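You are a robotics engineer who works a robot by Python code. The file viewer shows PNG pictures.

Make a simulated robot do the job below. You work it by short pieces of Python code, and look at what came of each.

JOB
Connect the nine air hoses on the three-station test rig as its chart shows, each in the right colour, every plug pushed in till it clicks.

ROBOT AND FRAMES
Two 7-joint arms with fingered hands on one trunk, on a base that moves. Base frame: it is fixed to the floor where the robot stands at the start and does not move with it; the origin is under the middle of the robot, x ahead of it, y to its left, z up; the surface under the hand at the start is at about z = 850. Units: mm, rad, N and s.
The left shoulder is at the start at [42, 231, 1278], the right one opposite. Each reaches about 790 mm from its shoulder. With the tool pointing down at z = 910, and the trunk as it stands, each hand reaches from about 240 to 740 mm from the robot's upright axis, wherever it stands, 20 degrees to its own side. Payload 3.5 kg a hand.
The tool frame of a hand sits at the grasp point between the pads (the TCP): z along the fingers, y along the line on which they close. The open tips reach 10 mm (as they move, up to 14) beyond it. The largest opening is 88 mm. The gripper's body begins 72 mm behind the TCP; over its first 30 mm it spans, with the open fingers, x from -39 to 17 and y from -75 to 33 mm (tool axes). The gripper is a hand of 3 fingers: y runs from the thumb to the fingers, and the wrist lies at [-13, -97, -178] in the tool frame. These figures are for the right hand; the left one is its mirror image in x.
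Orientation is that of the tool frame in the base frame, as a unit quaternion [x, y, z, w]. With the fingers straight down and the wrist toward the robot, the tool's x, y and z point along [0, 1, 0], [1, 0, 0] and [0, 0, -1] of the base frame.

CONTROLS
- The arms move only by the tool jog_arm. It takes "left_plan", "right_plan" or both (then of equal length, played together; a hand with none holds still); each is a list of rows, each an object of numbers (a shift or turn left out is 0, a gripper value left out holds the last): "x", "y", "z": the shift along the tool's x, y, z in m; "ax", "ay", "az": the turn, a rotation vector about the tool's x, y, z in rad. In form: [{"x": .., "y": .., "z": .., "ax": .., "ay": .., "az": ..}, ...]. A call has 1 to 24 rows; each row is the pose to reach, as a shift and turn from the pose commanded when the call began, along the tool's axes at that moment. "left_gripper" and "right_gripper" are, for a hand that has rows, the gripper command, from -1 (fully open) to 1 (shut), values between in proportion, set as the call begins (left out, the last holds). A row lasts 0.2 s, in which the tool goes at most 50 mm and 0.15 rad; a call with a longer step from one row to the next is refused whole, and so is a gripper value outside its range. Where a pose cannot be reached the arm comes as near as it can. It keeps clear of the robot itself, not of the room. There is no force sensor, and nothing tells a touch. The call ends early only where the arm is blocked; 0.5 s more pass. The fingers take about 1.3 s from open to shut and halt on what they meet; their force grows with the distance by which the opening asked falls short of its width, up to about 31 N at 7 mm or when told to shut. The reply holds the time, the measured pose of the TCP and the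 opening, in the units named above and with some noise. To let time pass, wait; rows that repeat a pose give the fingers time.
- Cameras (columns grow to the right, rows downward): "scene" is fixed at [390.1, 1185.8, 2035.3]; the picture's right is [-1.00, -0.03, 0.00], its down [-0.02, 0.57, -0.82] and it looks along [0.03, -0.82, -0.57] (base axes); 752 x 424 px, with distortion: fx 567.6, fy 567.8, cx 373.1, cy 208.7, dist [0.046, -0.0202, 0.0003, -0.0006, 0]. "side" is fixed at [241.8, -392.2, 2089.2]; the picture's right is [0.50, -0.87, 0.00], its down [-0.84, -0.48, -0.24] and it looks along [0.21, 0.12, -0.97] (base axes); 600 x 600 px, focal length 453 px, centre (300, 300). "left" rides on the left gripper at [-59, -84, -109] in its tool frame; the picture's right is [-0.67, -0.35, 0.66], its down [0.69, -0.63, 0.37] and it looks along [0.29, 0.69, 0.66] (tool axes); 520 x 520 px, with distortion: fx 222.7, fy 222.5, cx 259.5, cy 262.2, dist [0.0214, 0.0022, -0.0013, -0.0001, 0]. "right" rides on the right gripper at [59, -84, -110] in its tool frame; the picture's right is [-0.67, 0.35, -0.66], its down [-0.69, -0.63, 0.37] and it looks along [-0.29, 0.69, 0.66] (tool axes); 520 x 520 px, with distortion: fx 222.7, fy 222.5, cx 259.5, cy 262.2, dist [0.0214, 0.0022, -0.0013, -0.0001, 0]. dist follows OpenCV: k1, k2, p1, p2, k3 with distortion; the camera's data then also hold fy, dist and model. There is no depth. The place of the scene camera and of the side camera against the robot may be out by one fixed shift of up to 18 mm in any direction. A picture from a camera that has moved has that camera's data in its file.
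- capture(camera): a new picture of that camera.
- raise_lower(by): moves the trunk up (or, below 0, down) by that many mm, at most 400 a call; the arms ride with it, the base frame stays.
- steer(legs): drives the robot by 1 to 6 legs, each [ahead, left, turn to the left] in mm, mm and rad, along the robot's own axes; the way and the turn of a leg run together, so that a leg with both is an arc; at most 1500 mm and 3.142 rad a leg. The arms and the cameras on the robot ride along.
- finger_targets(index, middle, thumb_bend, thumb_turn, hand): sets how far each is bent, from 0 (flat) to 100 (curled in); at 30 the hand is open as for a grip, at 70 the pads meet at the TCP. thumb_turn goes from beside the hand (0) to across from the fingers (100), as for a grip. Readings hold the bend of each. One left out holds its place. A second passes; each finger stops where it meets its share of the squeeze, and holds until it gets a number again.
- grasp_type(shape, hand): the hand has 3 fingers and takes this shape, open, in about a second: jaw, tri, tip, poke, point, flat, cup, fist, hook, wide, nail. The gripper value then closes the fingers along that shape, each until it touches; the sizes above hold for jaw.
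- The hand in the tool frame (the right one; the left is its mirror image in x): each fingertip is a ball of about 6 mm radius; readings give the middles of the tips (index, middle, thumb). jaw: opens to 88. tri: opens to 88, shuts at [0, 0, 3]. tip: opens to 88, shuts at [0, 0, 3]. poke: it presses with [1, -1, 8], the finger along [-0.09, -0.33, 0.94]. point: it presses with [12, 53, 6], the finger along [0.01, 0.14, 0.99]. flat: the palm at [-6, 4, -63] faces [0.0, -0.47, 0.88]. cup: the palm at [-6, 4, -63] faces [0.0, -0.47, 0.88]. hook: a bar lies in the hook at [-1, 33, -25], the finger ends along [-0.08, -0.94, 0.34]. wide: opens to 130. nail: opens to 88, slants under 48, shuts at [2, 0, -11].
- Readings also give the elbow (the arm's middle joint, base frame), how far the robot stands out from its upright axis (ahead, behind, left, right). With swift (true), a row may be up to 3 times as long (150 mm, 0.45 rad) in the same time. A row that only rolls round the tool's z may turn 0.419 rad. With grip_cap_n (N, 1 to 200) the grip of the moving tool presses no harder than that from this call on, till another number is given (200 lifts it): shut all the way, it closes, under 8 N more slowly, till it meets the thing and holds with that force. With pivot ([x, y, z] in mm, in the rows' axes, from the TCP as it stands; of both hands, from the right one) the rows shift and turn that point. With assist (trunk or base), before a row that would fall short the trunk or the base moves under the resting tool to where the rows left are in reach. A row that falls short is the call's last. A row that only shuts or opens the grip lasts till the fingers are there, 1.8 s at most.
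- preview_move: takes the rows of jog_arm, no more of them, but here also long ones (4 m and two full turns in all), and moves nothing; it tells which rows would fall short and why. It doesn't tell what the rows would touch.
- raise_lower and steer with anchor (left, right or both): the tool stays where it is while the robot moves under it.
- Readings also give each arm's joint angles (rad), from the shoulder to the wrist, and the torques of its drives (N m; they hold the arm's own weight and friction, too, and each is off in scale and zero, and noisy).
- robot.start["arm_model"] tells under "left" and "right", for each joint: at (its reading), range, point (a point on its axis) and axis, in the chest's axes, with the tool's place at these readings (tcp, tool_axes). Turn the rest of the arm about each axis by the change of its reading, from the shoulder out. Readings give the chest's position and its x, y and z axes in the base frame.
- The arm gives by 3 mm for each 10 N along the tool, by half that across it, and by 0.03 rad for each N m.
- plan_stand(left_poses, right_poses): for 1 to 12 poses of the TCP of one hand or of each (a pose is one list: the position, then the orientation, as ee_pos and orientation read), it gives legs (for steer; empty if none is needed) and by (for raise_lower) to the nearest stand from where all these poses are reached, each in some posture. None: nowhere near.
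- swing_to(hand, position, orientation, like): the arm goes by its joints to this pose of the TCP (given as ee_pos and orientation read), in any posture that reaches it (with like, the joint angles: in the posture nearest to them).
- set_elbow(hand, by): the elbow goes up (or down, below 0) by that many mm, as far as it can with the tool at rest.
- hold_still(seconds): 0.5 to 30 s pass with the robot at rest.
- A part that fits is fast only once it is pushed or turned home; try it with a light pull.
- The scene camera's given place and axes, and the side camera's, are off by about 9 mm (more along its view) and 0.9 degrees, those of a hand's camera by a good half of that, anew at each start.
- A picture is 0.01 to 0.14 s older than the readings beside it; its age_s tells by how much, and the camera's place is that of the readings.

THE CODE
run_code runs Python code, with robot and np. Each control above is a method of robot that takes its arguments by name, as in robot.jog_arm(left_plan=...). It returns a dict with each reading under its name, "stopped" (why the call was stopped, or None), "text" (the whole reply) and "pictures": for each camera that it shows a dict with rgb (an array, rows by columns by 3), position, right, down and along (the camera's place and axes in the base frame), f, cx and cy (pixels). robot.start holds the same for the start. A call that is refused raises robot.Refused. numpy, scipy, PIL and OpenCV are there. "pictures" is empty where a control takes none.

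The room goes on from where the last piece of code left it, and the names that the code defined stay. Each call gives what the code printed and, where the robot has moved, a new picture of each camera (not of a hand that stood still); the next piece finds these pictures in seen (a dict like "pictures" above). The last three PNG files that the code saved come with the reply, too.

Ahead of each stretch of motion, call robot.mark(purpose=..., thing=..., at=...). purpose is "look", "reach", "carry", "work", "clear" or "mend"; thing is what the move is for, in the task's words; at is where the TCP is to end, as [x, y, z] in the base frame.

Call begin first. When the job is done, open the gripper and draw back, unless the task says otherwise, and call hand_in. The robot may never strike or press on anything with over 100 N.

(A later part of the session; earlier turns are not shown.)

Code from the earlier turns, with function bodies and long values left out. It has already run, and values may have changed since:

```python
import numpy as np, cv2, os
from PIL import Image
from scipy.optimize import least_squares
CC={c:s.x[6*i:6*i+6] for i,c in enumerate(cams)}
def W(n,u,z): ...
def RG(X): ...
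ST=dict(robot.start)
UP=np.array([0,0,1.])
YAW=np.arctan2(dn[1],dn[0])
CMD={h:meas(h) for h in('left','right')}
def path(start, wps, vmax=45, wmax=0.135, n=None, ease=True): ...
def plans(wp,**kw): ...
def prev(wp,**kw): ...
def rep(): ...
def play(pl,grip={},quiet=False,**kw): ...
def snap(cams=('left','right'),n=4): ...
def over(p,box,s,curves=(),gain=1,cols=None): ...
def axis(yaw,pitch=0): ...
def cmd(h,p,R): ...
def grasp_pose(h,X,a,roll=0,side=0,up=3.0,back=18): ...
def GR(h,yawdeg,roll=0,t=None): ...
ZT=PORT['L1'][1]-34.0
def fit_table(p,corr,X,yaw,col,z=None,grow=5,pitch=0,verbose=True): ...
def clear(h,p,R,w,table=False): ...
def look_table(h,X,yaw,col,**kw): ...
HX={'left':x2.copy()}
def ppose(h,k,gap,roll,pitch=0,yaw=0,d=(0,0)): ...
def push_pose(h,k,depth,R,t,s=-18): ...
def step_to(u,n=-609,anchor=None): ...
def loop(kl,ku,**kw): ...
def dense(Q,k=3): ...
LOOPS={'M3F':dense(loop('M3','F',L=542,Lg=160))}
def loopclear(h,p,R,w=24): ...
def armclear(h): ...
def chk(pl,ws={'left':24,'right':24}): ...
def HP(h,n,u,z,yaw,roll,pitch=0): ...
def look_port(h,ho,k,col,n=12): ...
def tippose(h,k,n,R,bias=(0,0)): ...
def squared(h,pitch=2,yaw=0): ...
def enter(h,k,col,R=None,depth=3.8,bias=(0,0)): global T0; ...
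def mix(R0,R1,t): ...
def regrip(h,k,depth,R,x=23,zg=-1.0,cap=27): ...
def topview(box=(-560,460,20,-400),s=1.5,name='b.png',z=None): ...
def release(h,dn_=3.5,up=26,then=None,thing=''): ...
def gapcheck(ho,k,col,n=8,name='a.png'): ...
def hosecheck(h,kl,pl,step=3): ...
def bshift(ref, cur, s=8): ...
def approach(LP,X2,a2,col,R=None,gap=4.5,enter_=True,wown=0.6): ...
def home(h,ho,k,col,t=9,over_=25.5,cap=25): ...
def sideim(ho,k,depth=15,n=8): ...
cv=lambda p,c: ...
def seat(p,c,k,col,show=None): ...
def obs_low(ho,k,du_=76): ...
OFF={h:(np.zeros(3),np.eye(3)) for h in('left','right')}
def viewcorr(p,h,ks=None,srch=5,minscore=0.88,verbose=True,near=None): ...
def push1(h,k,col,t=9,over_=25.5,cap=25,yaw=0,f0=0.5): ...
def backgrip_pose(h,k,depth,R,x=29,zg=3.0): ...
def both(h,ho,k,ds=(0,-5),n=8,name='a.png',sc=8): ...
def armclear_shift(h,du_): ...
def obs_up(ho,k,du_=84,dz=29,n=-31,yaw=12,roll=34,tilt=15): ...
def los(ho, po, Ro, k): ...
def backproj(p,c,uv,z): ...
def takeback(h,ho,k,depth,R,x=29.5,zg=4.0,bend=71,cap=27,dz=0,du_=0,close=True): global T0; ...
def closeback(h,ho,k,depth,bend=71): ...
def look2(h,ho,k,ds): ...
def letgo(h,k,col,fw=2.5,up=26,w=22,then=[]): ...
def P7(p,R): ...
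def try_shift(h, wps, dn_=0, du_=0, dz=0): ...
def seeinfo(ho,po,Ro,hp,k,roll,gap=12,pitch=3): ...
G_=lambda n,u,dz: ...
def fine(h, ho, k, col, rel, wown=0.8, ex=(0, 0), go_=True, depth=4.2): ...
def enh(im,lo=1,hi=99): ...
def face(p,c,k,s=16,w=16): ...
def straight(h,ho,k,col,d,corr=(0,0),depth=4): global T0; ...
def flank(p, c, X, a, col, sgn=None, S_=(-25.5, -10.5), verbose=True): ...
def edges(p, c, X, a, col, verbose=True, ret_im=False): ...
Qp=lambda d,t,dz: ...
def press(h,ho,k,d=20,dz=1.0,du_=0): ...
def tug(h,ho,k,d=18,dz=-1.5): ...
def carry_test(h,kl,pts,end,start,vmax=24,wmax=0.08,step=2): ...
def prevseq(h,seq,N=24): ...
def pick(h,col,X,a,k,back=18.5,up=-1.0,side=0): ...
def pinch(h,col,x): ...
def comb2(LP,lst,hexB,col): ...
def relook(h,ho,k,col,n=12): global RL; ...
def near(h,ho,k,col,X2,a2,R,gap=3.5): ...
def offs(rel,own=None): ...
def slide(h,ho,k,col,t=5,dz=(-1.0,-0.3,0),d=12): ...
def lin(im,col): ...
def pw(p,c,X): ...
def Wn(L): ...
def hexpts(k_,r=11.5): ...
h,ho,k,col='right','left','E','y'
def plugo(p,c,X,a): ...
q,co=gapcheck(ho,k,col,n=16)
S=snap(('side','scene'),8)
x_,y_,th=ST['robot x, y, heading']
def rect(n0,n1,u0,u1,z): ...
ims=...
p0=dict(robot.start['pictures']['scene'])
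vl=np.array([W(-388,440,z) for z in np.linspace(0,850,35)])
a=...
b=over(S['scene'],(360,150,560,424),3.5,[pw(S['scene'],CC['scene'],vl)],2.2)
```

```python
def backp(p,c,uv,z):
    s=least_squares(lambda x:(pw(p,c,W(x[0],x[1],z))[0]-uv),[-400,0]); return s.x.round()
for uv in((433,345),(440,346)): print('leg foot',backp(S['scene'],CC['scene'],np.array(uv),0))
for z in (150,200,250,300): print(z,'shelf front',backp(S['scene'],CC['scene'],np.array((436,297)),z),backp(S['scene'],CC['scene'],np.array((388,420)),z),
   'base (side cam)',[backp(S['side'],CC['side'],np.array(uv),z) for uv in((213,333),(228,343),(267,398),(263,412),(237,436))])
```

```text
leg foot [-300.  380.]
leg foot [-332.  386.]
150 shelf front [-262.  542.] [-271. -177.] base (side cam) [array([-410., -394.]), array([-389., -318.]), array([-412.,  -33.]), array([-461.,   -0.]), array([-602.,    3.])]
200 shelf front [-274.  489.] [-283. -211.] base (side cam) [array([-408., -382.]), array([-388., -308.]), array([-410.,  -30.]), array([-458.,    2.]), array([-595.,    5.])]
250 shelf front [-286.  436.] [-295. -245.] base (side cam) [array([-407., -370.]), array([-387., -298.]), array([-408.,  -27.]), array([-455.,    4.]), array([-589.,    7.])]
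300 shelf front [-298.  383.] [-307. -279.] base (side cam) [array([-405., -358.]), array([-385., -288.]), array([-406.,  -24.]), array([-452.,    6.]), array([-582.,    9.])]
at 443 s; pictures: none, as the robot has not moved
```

```python
print('shelf foot',backp(S['scene'],CC['scene'],np.array((619,330)),0),backp(S['scene'],CC['scene'],np.array((447,285)),0))
h,ho,k,col='right','left','R2','y'
for hh in('left','right'): OFF[hh]=(np.zeros(3),np.eye(3))
HX[h]=np.array([-19.5,-2.5,1.2,-0.02,-0.03])
for u_ in(50,70,90):
    for z_ in (1164,1172):
        po,Ro=W(-38,u_,z_),GR(ho,-12,22,15); print(u_,z_,seeinfo(ho,po,Ro,h,k,12))
po,Ro=W(-38,70-390,1170),GR(ho,-12,22,15)
wl=[(W(-52,-290,1020),GR(ho,-1,28,11)),(W(-48,-322,1100),GR(ho,-7,25,13)),(po,Ro)]
wr=[(W(-70,-10,1178),GR(h,-8,2,8))]
pl=plans({h:wr,ho:wl},vmax=42,wmax=0.125); chk(pl); r=prev({h:wr,ho:wl},vmax=42,wmax=0.125)
```

```text
shelf foot [-1108.   786.] [-256.  812.]
50 1164 {'cam': array([ -95.,  -72., 1215.]), 'd': 416, 'px': array([408., 337.]), 'occ': array([19.7,  8.7,  4.7,  1. , -1.4,  8.8]), 'sin': 1.0, 'clr': (22.7, 'plugF', 't'), 'loop': (29, 'M3F', 't'), 'los': (-1.1, 'L2E')}
50 1172 {'cam': array([ -95.,  -72., 1223.]), 'd': 423, 'px': array([412., 338.]), 'occ': array([19.7,  8.7,  4.6,  0.8, -1.5,  8.6]), 'sin': 1.0, 'clr': (26.5, 'beam', 'f'), 'loop': (36, 'M3F', 't'), 'los': (0.4, 'L2E')}
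70 1164 {'cam': array([ -95.,  -52., 1215.]), 'd': 405, 'px': array([419., 346.]), 'occ': array([18.9,  8. ,  3.8, -0.1, -1.5,  8.4]), 'sin': 0.99, 'clr': (19.5, 'plugF', 't'), 'loop': (24, 'M3F', 't'), 'los': (8.3, 'L2E')}
70 1172 {'cam': array([ -95.,  -52., 1223.]), 'd': 411, 'px': array([423., 348.]), 'occ': array([18.9,  8. ,  3.8, -0.2, -1.7,  8.2]), 'sin': 0.99, 'clr': (26.5, 'beam', 'f'), 'loop': (32, 'M3F', 't'), 'los': (11.6, 'L2E')}
90 1164 {'cam': array([ -95.,  -32., 1215.]), 'd': 394, 'px': array([430., 357.]), 'occ': array([17.9,  7.3,  3.1, -1.1, -2.2,  8.1]), 'sin': 0.99, 'clr': (22.5, 'plugF', 't'), 'loop': (29, 'M3F', 't'), 'los': (20.7, 'L2E')}
90 1172 {'cam': array([ -95.,  -32., 1223.]), 'd': 401, 'px': array([434., 359.]), 'occ': array([18. ,  7.3,  3.1, -1.1, -2.5,  8. ]), 'sin': 0.99, 'clr': (26.5, 'beam', 'f'), 'loop': (36, 'M3F', 't'), 'los': (18.2, 'M3F')}
right least clearance ((19.7, 'plugE', 't'), 0) of 8
left least clearance ((37.8, 'plugA', 'p'), 0) of 8
hand gap 211.8
right loops ((25, 'L2E', 't'), 0)
left loops ((41, 'L3A', 'p'), 0)
8 every row is in reach
left fingertips at the last pose, as now bent (base frame): [[646.0, -130.0, 1173.0], [659.0, -136.0, 1177.0], [667.0, -105.0, 1163.0]]
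right fingertips at the last pose, as now bent (base frame): [[532.0, -382.0, 1174.0], [545.0, -388.0, 1176.0], [521.0, -415.0, 1174.0]]
at 443 s; pictures: scene, side
```

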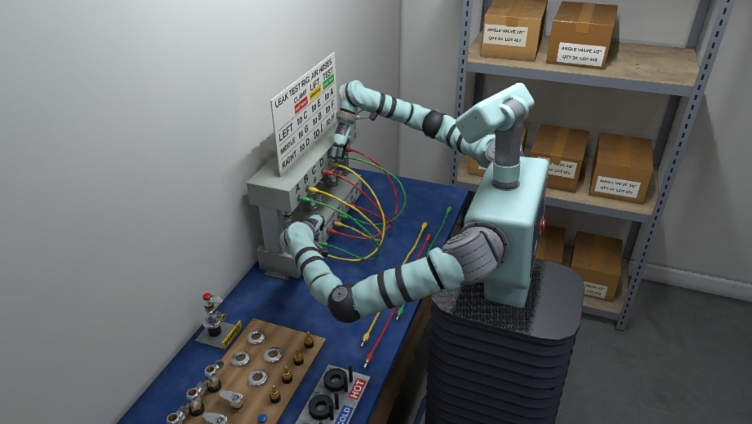

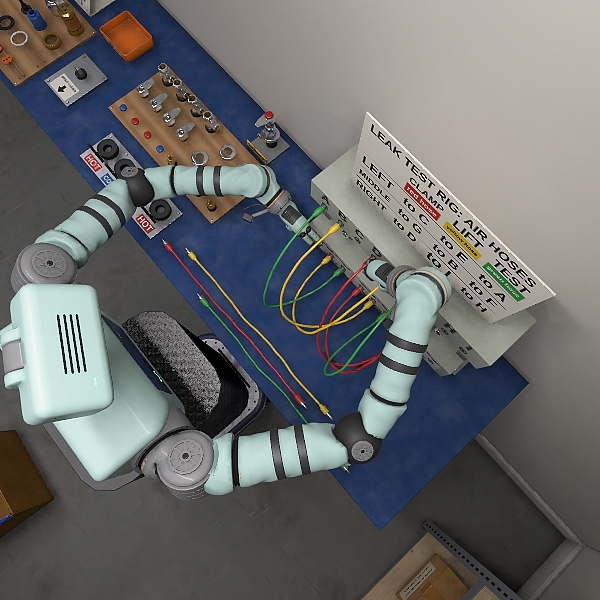

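```python
po,Ro=W(-44,80-390,1172),GR(ho,-12,22,15)
wl=[(W(-52,-288,1020),GR(ho,-1,28,11)),(W(-50,-315,1100),GR(ho,-7,25,13)),(po,Ro)]
pl=plans({h:wr,ho:wl},vmax=42,wmax=0.125); chk(pl)
robot.mark(purpose='clear',thing='yellow hose LEFT LIFT to E',at=[float(v) for v in wr[-1][0]])
play(pl)
armclear_shift('left',390); armclear_shift('right',390)
```

```text
right least clearance ((19.7, 'plugE', 't'), 0) of 8
left least clearance ((37.7, 'plugA', 'p'), 0) of 8
hand gap 211.6
right loops ((25, 'L2E', 't'), 0)
left loops ((41, 'L3A', 'p'), 0)
left nuz [ -46.4 -311.1 1172. ] err [-2.4 -1.1  0. ] rot(mrad) [-0.  1. -6.] w 23.2 q [1.326, 0.876, -0.73, 1.262, 2.625, -1.506, -0.777] elbow [-290. -595. 1205.]
right nuz [ -69.9   -9.9 1176.6] err [ 0.1  0.1 -1.4] rot(mrad) [-3.  1.  1.] w 21.1 q [1.316, 1.03, -0.637, 1.461, 2.381, -1.759, -0.208] elbow [-322.  222. 1226.]
clock 445.4 chest [-608.9 -207.  1211.5]
left (0, (258, 'L3A'), (83, 'L3A', 'f'), (40.9, 'beam', 'f'))
left (56, (214, 'L3A'), (48, 'L3A', 'f'), (35.0, 'beam', 'f'))
left (111, (176, 'L3A'), (32, 'L3A', 't'), (28.6, 'plugA', 't'))
left (167, (146, 'L3A'), (32, 'M2B', 't'), (28.6, 'plugB', 't'))
left (223, (122, 'L3A'), (47, 'R1D', 'f'), (35.0, 'beam', 'f'))
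left (279, (109, 'L3A'), (33, 'R1D', 't'), (28.6, 'plugD', 't'))
left (334, (108, 'L3A'), (33, 'L2E', 't'), (28.6, 'plugE', 't'))
left (390, (112, 'M2B'), (33, 'M3F', 't'), (28.6, 'plugF', 't'))
right (0, (165, 'M1G'), (46, 'L2E', 't'), (49.5, 'plugE', 'f'))
right (56, (179, 'M1G'), (45, 'M3F', 't'), (49.3, 'plugF', 'f'))
right (111, (200, 'M1G'), (46, 'M1G', 't'), (49.1, 'plugG', 'f'))
right (167, (228, 'M1G'), (53, 'M1G', 'f'), (51.3, 'plugG', 'f'))
right (223, (262, 'M1G'), (92, 'M1G', 'f'), (52.3, 'beam', 'f'))
right (279, (301, 'M1G'), (141, 'M1G', 'f'), (52.3, 'beam', 'f'))
right (334, (344, 'M1G'), (192, 'M1G', 'f'), (61.2, 'beam', 'f'))
right (390, (390, 'M1G'), (245, 'M1G', 'f'), (100.2, 'beam', 'f'))
at 445 s; pictures: scene, right, left, side
```

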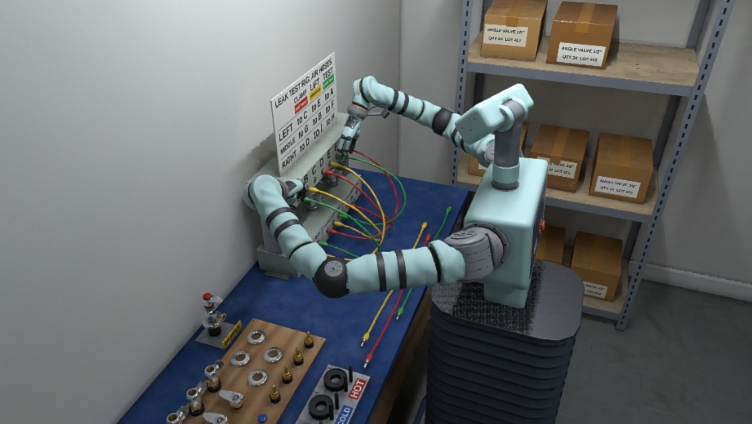

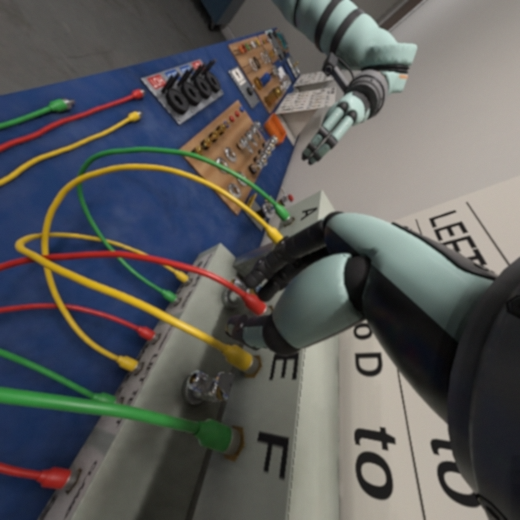

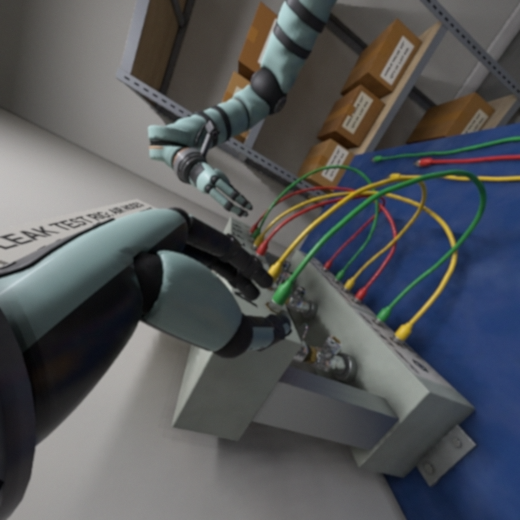

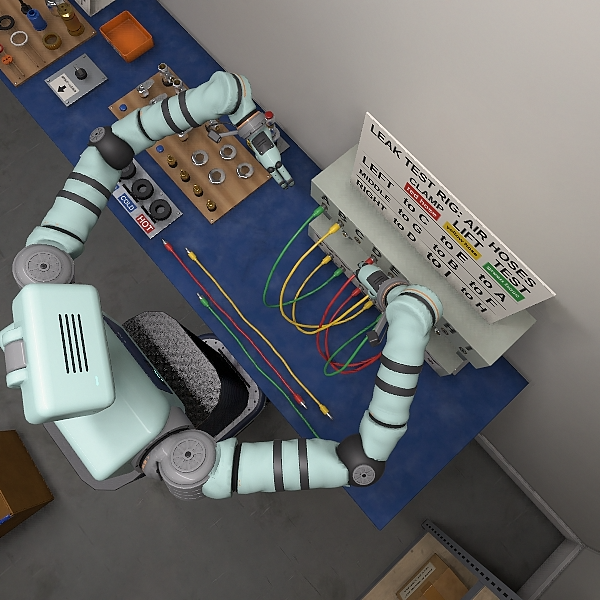

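```python
robot.mark(purpose='reach',thing='yellow hose plug for RIGHT LIFT',at=[float(v) for v in W(-293,126,860)])
step_to(180,n=-610); print(ST['stopped'],ST['stands out']); rep()
P=topview()
f=fit_table(P,CC['side'],W(-293,145,ZT+7.5),np.radians(-90),'y'); Image.fromarray(f[2]).save('a.png')
```

```text
base [-611.2  177.8    0. ] 0.0041 L [ -50.   72. 1171.] R [ -72.  373. 1177.]
None [616.0, 263.0, 464.0, 504.0]
left nuz [ -49.6   72.3 1171. ] err [0. 0. 0.] rot(mrad) [0. 0. 0.] w 23.2 q [1.326, 0.876, -0.73, 1.264, 2.623, -1.504, -0.775] elbow [-298. -211. 1204.]
right nuz [ -72.4  373.2 1177. ] err [0. 0. 0.] rot(mrad) [0. 0. 0.] w 21.1 q [1.316, 1.03, -0.637, 1.461, 2.382, -1.759, -0.208] elbow [-321.  605. 1224.]
clock 448.4 chest [-613.5  180.7 1212. ]
plug [-288.98  145.44] yaw deg -86.4 rms 2.78
at 448 s; pictures: scene, right, left, side, b.png, a.png
```

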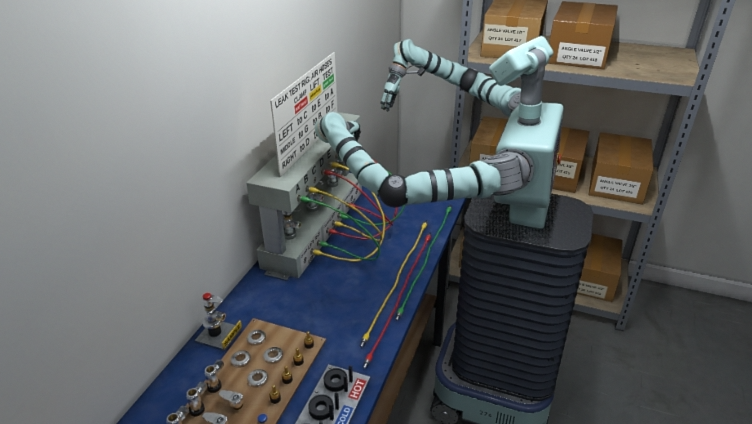

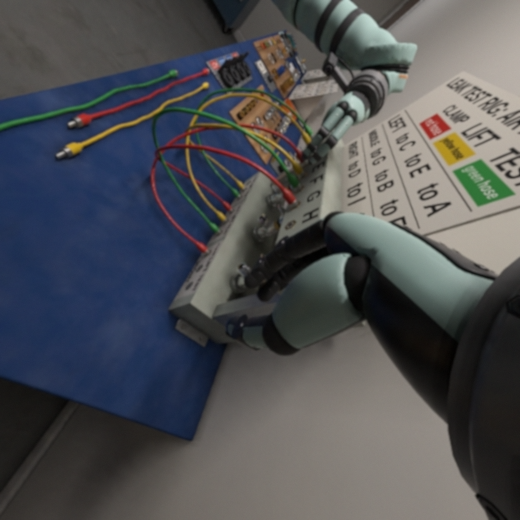

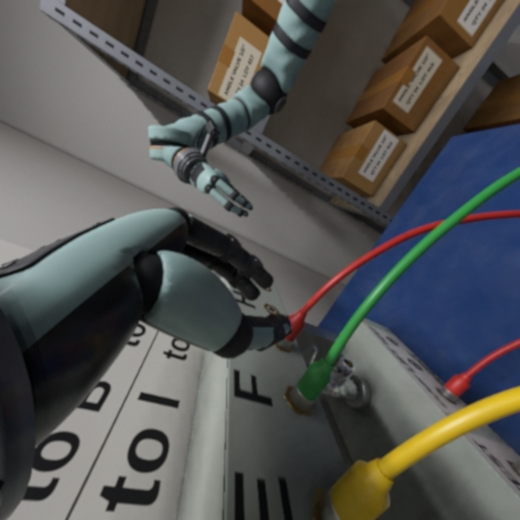

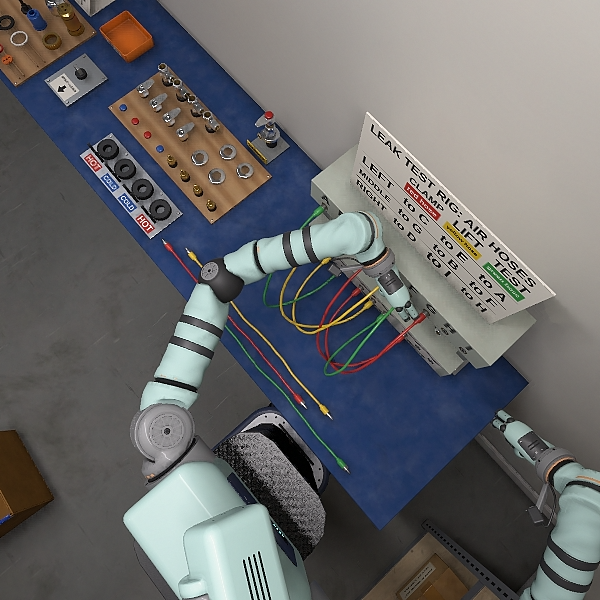

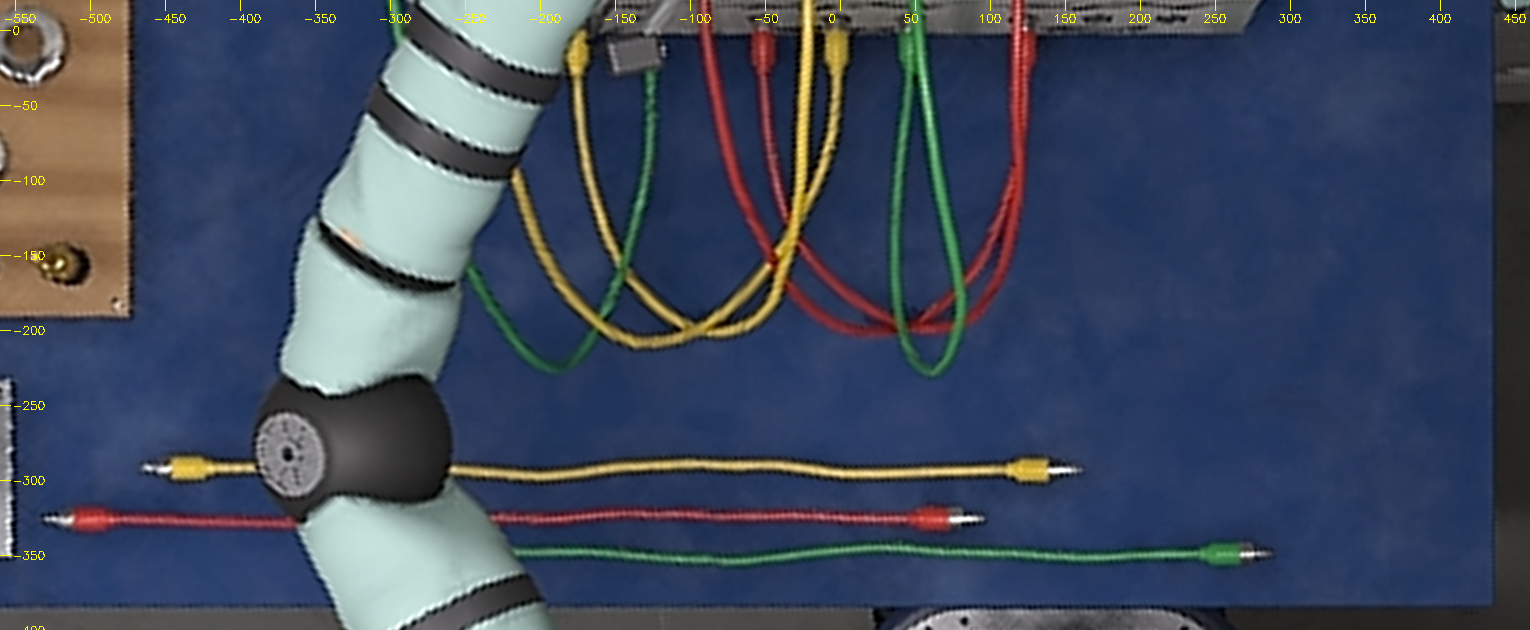

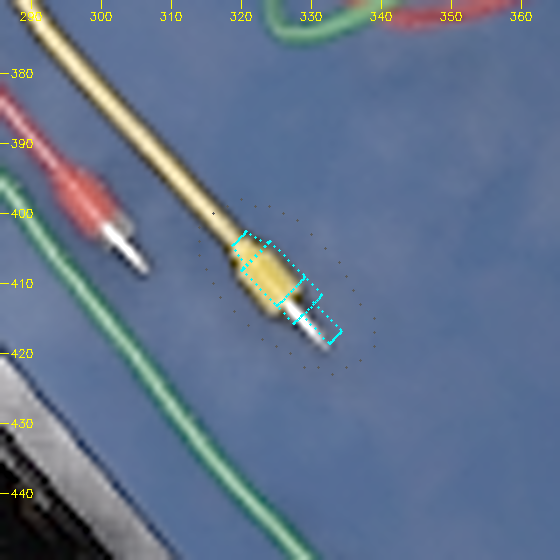

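```python
X,a=W(-292.5,145,ZT+7.5),axis(np.radians(-90))
gp,gR=grasp_pose(h,X,a,roll=2,side=0,up=-0.8,back=18.5)
wr=[(W(-175,300,1095),GR(h,-36,4,5)),(W(-262,195,975),GR(h,-72,3,2)),(W(-291,135,918),GR(h,-88,2,0)),(gp+30*UP,gR)]
pl=plans({h:wr},vmax=42,wmax=0.125); chk(pl); r=prev({h:wr},vmax=42,wmax=0.125)
pts=[(-285,155,876,-87,3,2),(-222,222,886,-73,5,4),(-138,236,887,-48,8,4),(-74,199,887,-22,11,4),(-43,174,886.5,-5,12,4)]
Wc=[HP(h,*p_) for p_ in pts]+[ppose(h,k,12,12,3)]; plc={h:path((gp,gR),Wc,vmax=24,wmax=0.08)}
print(len(plc[h]),'clear',min((clear(h,p,R,9)[0],i) for i,(p,R) in enumerate(plc[h])),'loops',min((loopclear(h,p,R,9)[0],i) for i,(p,R) in enumerate(plc[h])))
prevseq(h,wr+[(gp,gR)]+Wc+[push_pose(h,k,22,GR(h,0,12,5),0)])
print(seeinfo(ho,*CMD[ho],h,k,12))
```

```text
right least clearance ((96.9, 'beam', 'f'), 0) of 14
hand gap 200.2
right loops ((58, 'M1G', 'f'), 12)
14 every row is in reach
right fingertips at the last pose, as now bent (base frame): [[292.0, -456.0, 885.0], [288.0, -469.0, 885.0], [258.0, -449.0, 884.0]]
23 clear ((19.5, 'plugR1', 'f'), 22) loops ((25, 'R1D', 'f'), 22)
every row is in reach
{'cam': array([-107.,  -49., 1222.]), 'd': 412, 'px': array([418., 354.]), 'occ': array([17.4,  6.7,  2.6, -1.3, -0.9,  9.3]), 'sin': 0.99, 'clr': (28.6, 'plugF', 't'), 'loop': (31, 'M3F', 't'), 'los': (13.5, 'L2E')}
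at 448 s; pictures: scene, side
```

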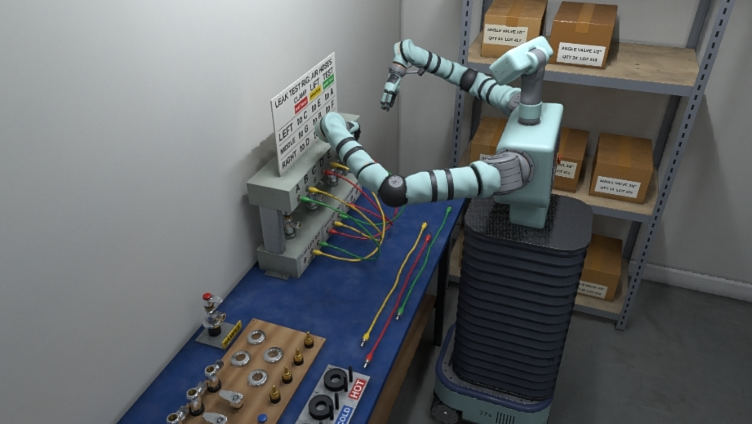

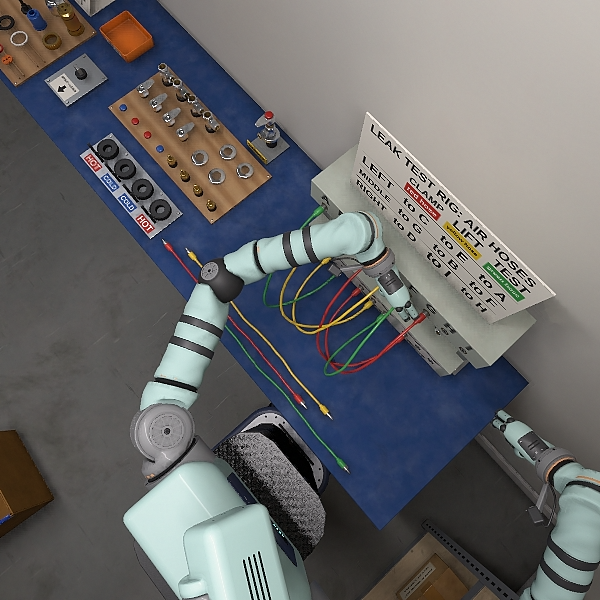

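```python
robot.mark(purpose='reach',thing='yellow hose plug for RIGHT LIFT',at=[float(v) for v in gp])
play(pl)
f,p,c,im=look_table(h,X,np.radians(-90),col); Image.fromarray(im).save('a.png')
```

```text
left nuz [ -52.3   69.8 1171.1] err [-2.7 -2.4  0.1] rot(mrad) [-2. -0.  2.] w 23.2 q [1.326, 0.876, -0.731, 1.26, 2.625, -1.506, -0.777] elbow [-298. -211. 1204.]
right nuz [-292.3  120.5  886.1] err [ 0.2 -6.  -2.9] rot(mrad) [-6.  5.  6.] w 21.3 q [1.129, 0.227, -1.494, 2.032, 1.285, -2.417, 2.812] elbow [-299.  404. 1064.]
clock 451.6 chest [-614.1  177.4 1211.9]
right sock {'R2': 0.97} shift [ 0.1  -0.46 -0.07] [ 0.81 -0.73 -0.49] res 0.0
right actual [-292.44  122.73  885.75] off [ 0.03 -3.77 -3.27] [-7.77  7.59  4.38]
plug [-292.57  147.43] yaw deg -88.0 rms 1.88
at 452 s; pictures: scene, right, side, a.png
```

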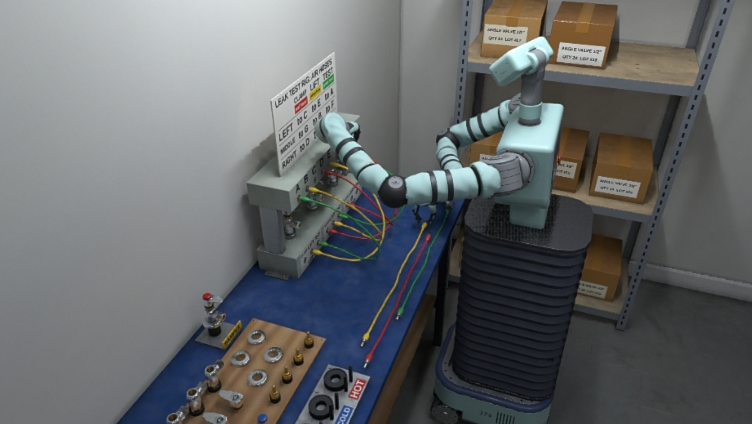

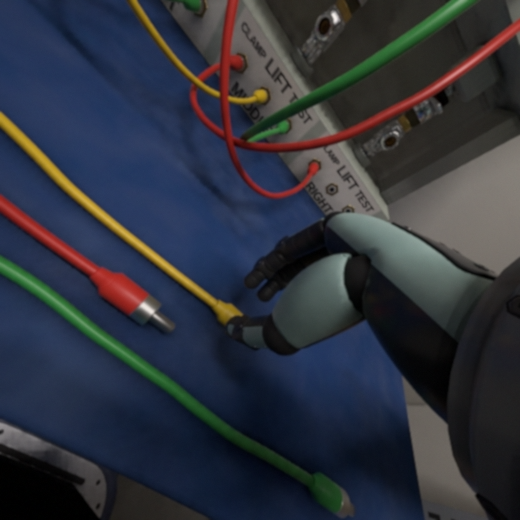

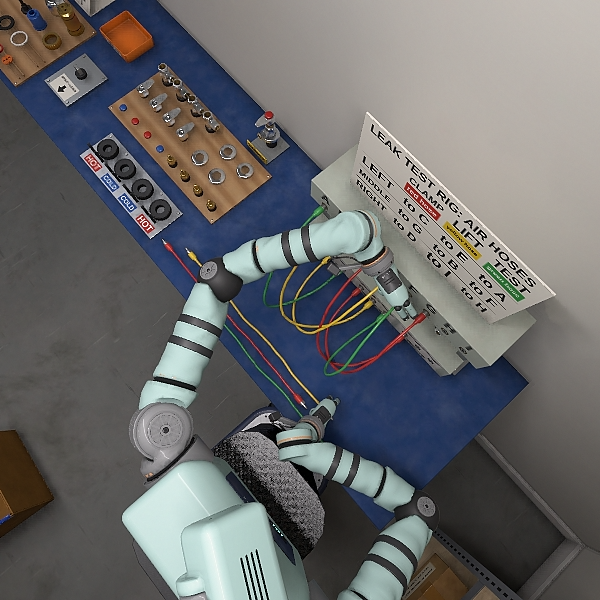

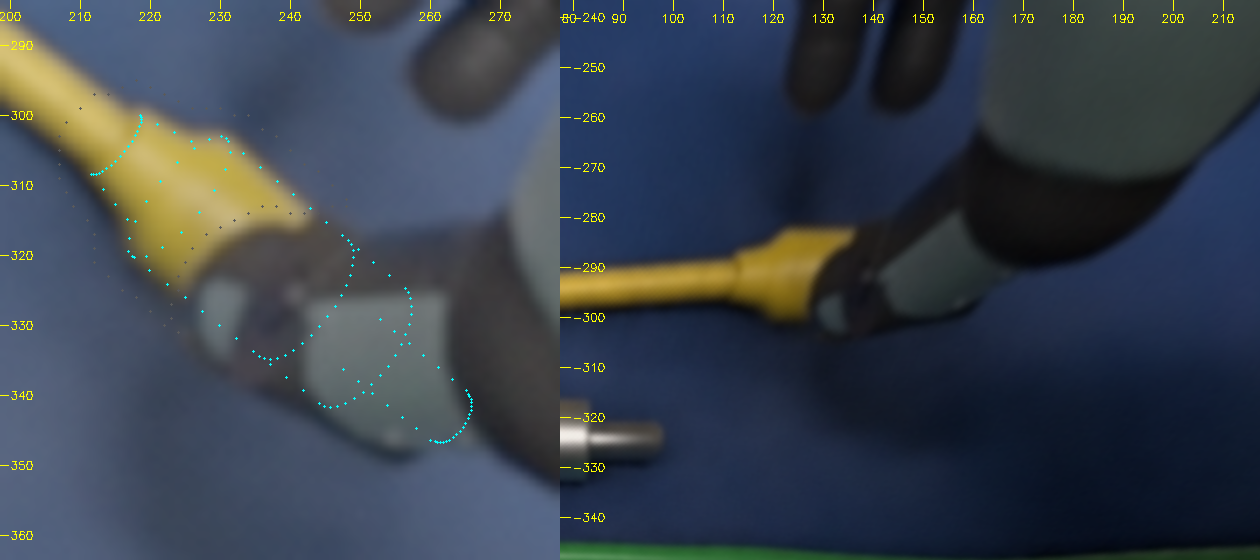

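```python
gp,gR=grasp_pose(h,f[0],axis(np.radians(-88.5)),roll=2,side=0,up=-1.0,back=18.5)
prevseq(h,[cmd(h,gp,gR)])
x=pick(h,col,f[0],axis(np.radians(-88.5)),k); print(x); rep()
```

```text
every row is in reach
right sock {'R2': 0.96, 'R3': 0.96} shift [0.02 0.25 0.08] [-0.28  0.46  0.26] res 0.1
right actual [-292.52  129.54  860.11] off [ 0.53 -3.18 -1.98] [-6.2   1.09  4.27]
right shoulder [-17.21  -0.01   1.09] pitch,yaw [-0.44  1.22] +- [1.3  0.99] at s=-18 [ 0.78 -0.39  1.23] rms 0.59
tips [[4.8, 17.6, 4.0], [-8.5, 17.0, 3.7], [0.0, -18.5, 2.8]]
t 454.6 w 9.7 [[3.8, 9.5, 3.0], [-9.9, 9.7, 2.8], [0.6, -11.7, 1.8]]
right shoulder [-17.68  -1.     1.28] pitch,yaw [1.27 0.04] +- [0.68 0.54] at s=-18 [ 0.31 -1.01  0.88] rms 0.52
[-17.68  -1.     1.28   0.02   0.  ]
left nuz [ -52.2   69.7 1171. ] err [-2.7 -2.6  0. ] rot(mrad) [-2. -0.  2.] w 23.2 q [1.326, 0.876, -0.731, 1.26, 2.625, -1.506, -0.777] elbow [-298. -211. 1204.]
right nuz [-292.   130.   860.1] err [ 1.1 -2.7 -2. ] rot(mrad) [-5. -1.  6.] w 9.7 q [1.094, 0.265, -1.543, 2.014, 1.136, -2.26, 2.702] elbow [-304.  416. 1056.]
clock 454.6 chest [-614.1  177.4 1211.8]
at 455 s; pictures: scene, right, side, a.png, t.png
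```

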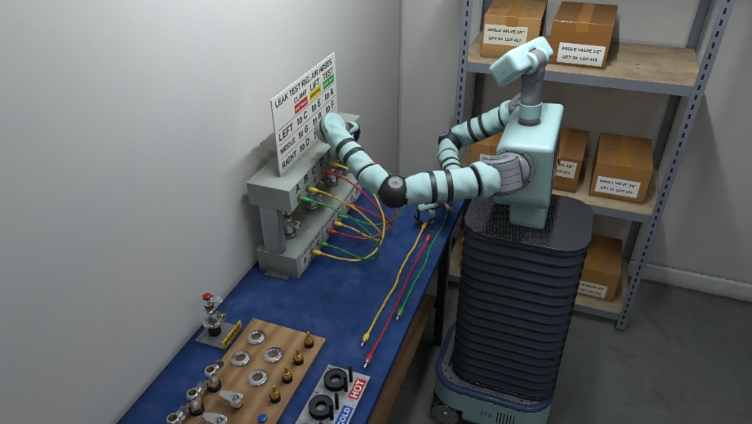

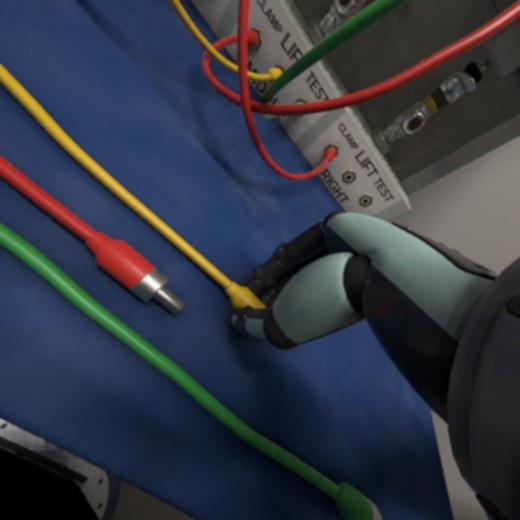

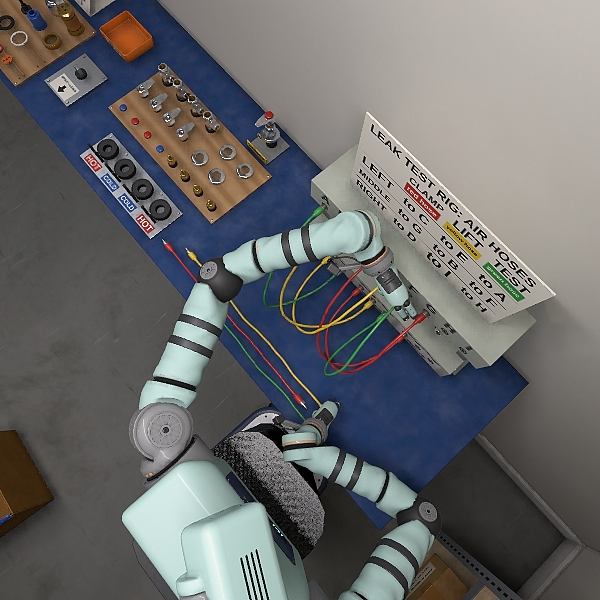

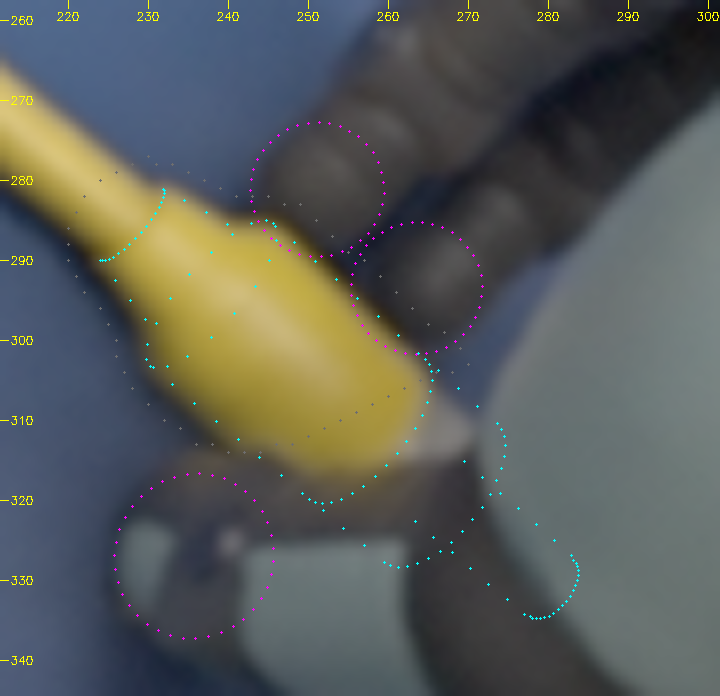

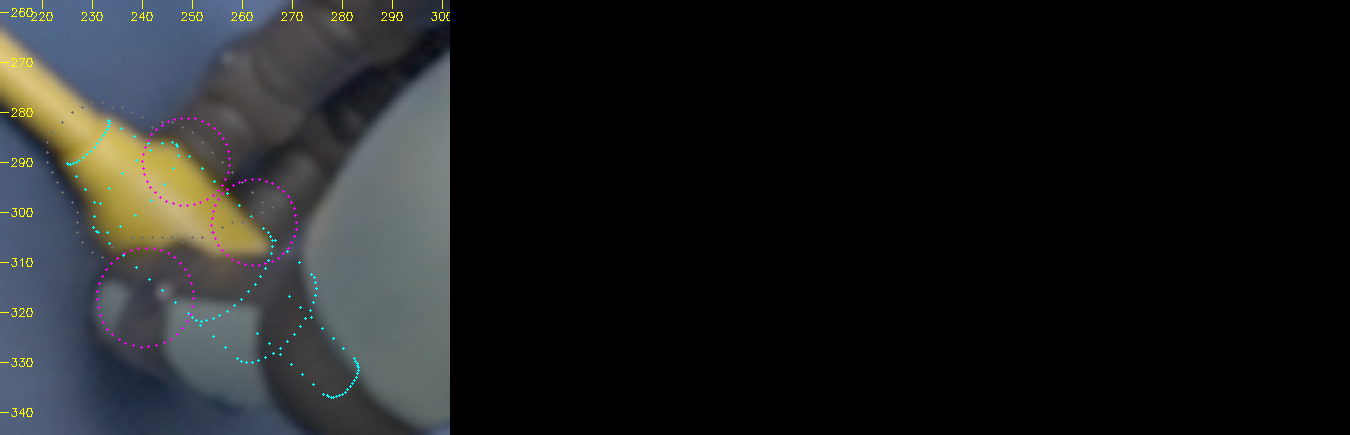

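```python
HX[h]=np.array([-18.1,-1.6,1.0,-0.02,-0.03]); OFF[h]=(np.zeros(3),np.eye(3))
pts=[(-285,158,877,-86,3,2),(-222,222,887,-73,5,4),(-138,236,888,-48,8,4),(-74,199,888,-22,11,4),(-43,174,887,-5,12,4)]
Wc=[HP(h,*p_) for p_ in pts]+[ppose(h,k,12,12,3)]
pl=plans({h:Wc},vmax=24,wmax=0.085); chk(pl,{'left':24,'right':9}); prevseq(h,Wc)
robot.mark(purpose='carry',thing='yellow hose plug to RIGHT LIFT port',at=[float(v) for v in Wc[-1][0]])
play(pl); print(ST[h+'_fingertips'],armclear(h))
LP=look_port(h,ho,k,col,n=18)
```

```text
right least clearance ((20.1, 'plugR1', 'f'), 21) of 22
hand gap 198.7
right loops ((26, 'R1D', 'f'), 21)
every row is in reach
left nuz [ -52.3   69.9 1171.2] err [-2.7 -2.3  0.2] rot(mrad) [-2. -0.  2.] w 23.2 q [1.323, 0.876, -0.73, 1.265, 2.621, -1.503, -0.778] elbow [-297. -214. 1209.]
right nuz [-44.8 167.8 886.7] err [ 0.4 -1.5  0.6] rot(mrad) [-1. -1. -3.] w 9.5 q [1.644, 0.325, -2.3, 0.824, 0.199, 0.927, 0.958] elbow [-251.  400. 1205.]
clock 459.5 chest [-613.   178.8 1213.8]
[[3.1, 10.3, 2.6], [-9.9, 9.7, 2.8], [-0.6, -12.3, 1.6]] [(158, 'M1G'), (187, 'R1D')]
right sock {'C': 0.91, 'R3': 0.98} shift [ 0.39 -0.87  0.31] [-0.09  0.15  0.24] res 0.2
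left sock {'R2': 0.9} shift [ 0.64 -0.02  0.2 ] [-0.81 -1.08  1.05] res 0.1
right actual [-45.53 166.67 886.03] off [-0.38 -2.58 -0.11] [ 0.06  1.56 -5.65]
tip [-12.38 167.61 886.27] port [170.  886.3] axis [0.3 3.1]
right shoulder [-18.94  -1.5   -1.71] pitch,yaw [-5.37 -1.71] +- [0.46 0.17] at s=-18 [-1.03 -0.96 -0.03] rms 0.79
own-perp change at tip -2.35 e [ 0.04  0.67 -0.74] cross e [-0.03  0.84  0.54]
at 460 s; pictures: scene, right, side, a.png
```

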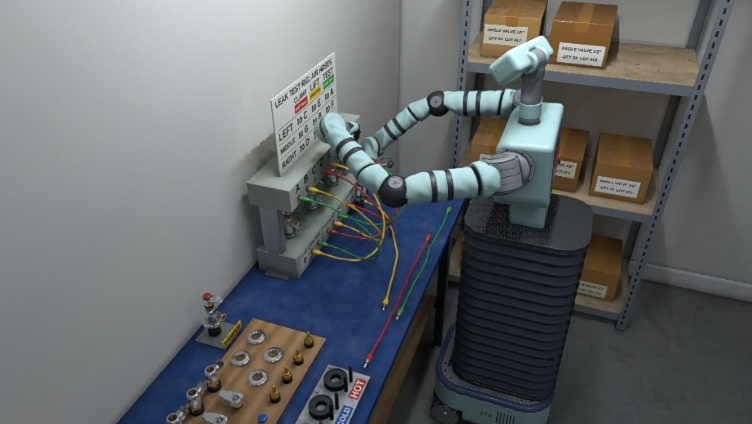

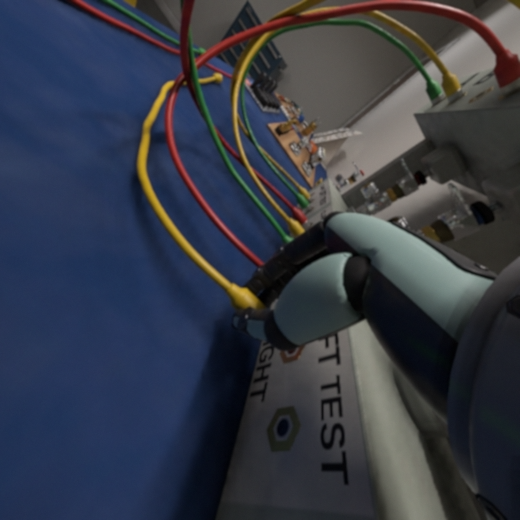

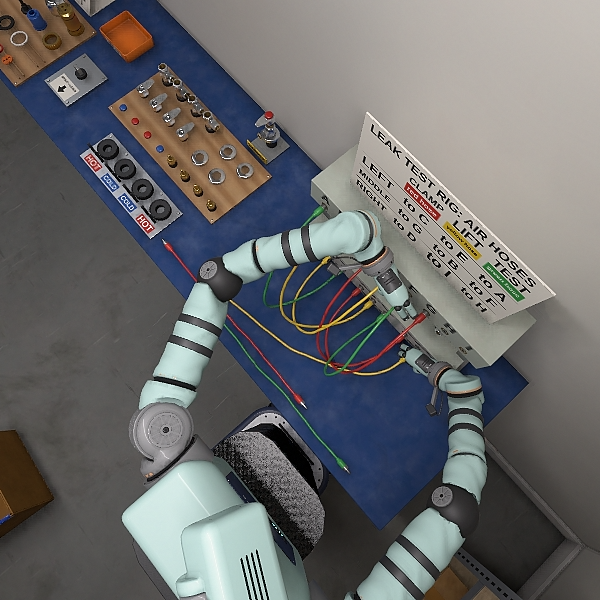

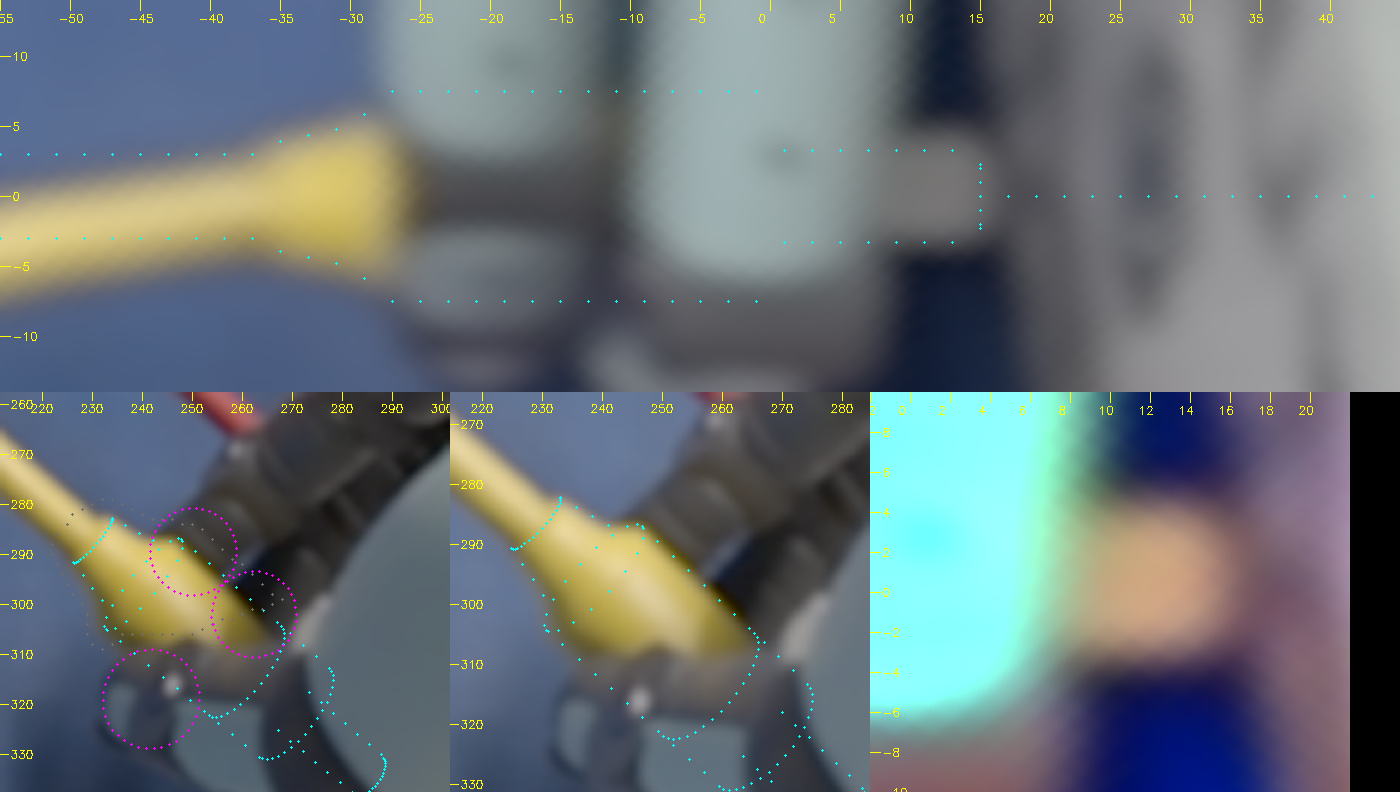

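```python
X2,a2=comb2(LP,[(-33,0.0),(12,0.45)],1.8,col)
prevseq(h,[push_pose(h,k,22,GR(h,0,12,5),0),push_pose(h,k,22,GR(h,0,12,10),0)])
near(h,ho,k,col,X2,a2,squared(h,2.5,0))
```

```text
socket predicted 1.62 seen 1.8
relief mid [-0.01  0.03  0.04  0.09  0.22] half [3.6 3.8 4.  4.2 4.4] flank [-0.08 -0.05 -0.02  0.02  0.04  0.02  0.01  0.03  0.01 -0.02 -0.02 -0.02 -0.04 -0.08 -0.03] w [1.  1.  1.  1.  1.  1.  1.  1.  1.  1.  1.  1.  0.9 0.8 0.6]
  flank only: slope -0.0 tip -0.02 | all: slope -0.2 at -20 0.0 tip -0.14 (toward fingers)
HX [-18.84  -2.24   1.4 ] [-0.5 -3.2] tip [-11.6  168.48 885.52] axis [1.6 2.1]
every row is in reach
[(6.5, 'base', 'f'), (19.8, 'plugR1', 'f'), (20.8, 'beam', 'w')]
no sockets
right actual [-35.74 170.27 885.57] off [ 1.35 -1.47 -1.13] [ 1.63 -1.37 -0.2 ]
right shoulder [-19.25  -2.1   -3.11] pitch,yaw [-10.74  -3.08] +- [0.51 0.17] at s=-18 [-1.6  -1.13  0.23] rms 0.77
relief mid [-0.92 -0.85 -0.74 -0.58 -0.34] half [3.7 3.8 4.  4.2 4.5] flank [-0.59 -0.54 -0.46 -0.39 -0.34 -0.3  -0.25 -0.22 -0.23 -0.24 -0.17 -0.12 -0.11 -0.08 -0.01] w [1.  1.  1.  1.  1.  1.  1.  1.  1.  1.  1.  1.  1.  0.8 0.7]
  flank only: slope 2.1 tip 0.94 | all: slope 1.7 at -20 -0.34 tip 0.73 (toward fingers)
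model tip [ -1.26 170.92 885.22] axis [-0.3  2.3] model cross 0.17 toward fingers: edges -0.64 colour fit 3.01 e_f [-0.03 -0.66  0.75] e_cross [-0.02  0.84  0.55] []
at 461 s; pictures: scene, right, side, b.png, a.png
```

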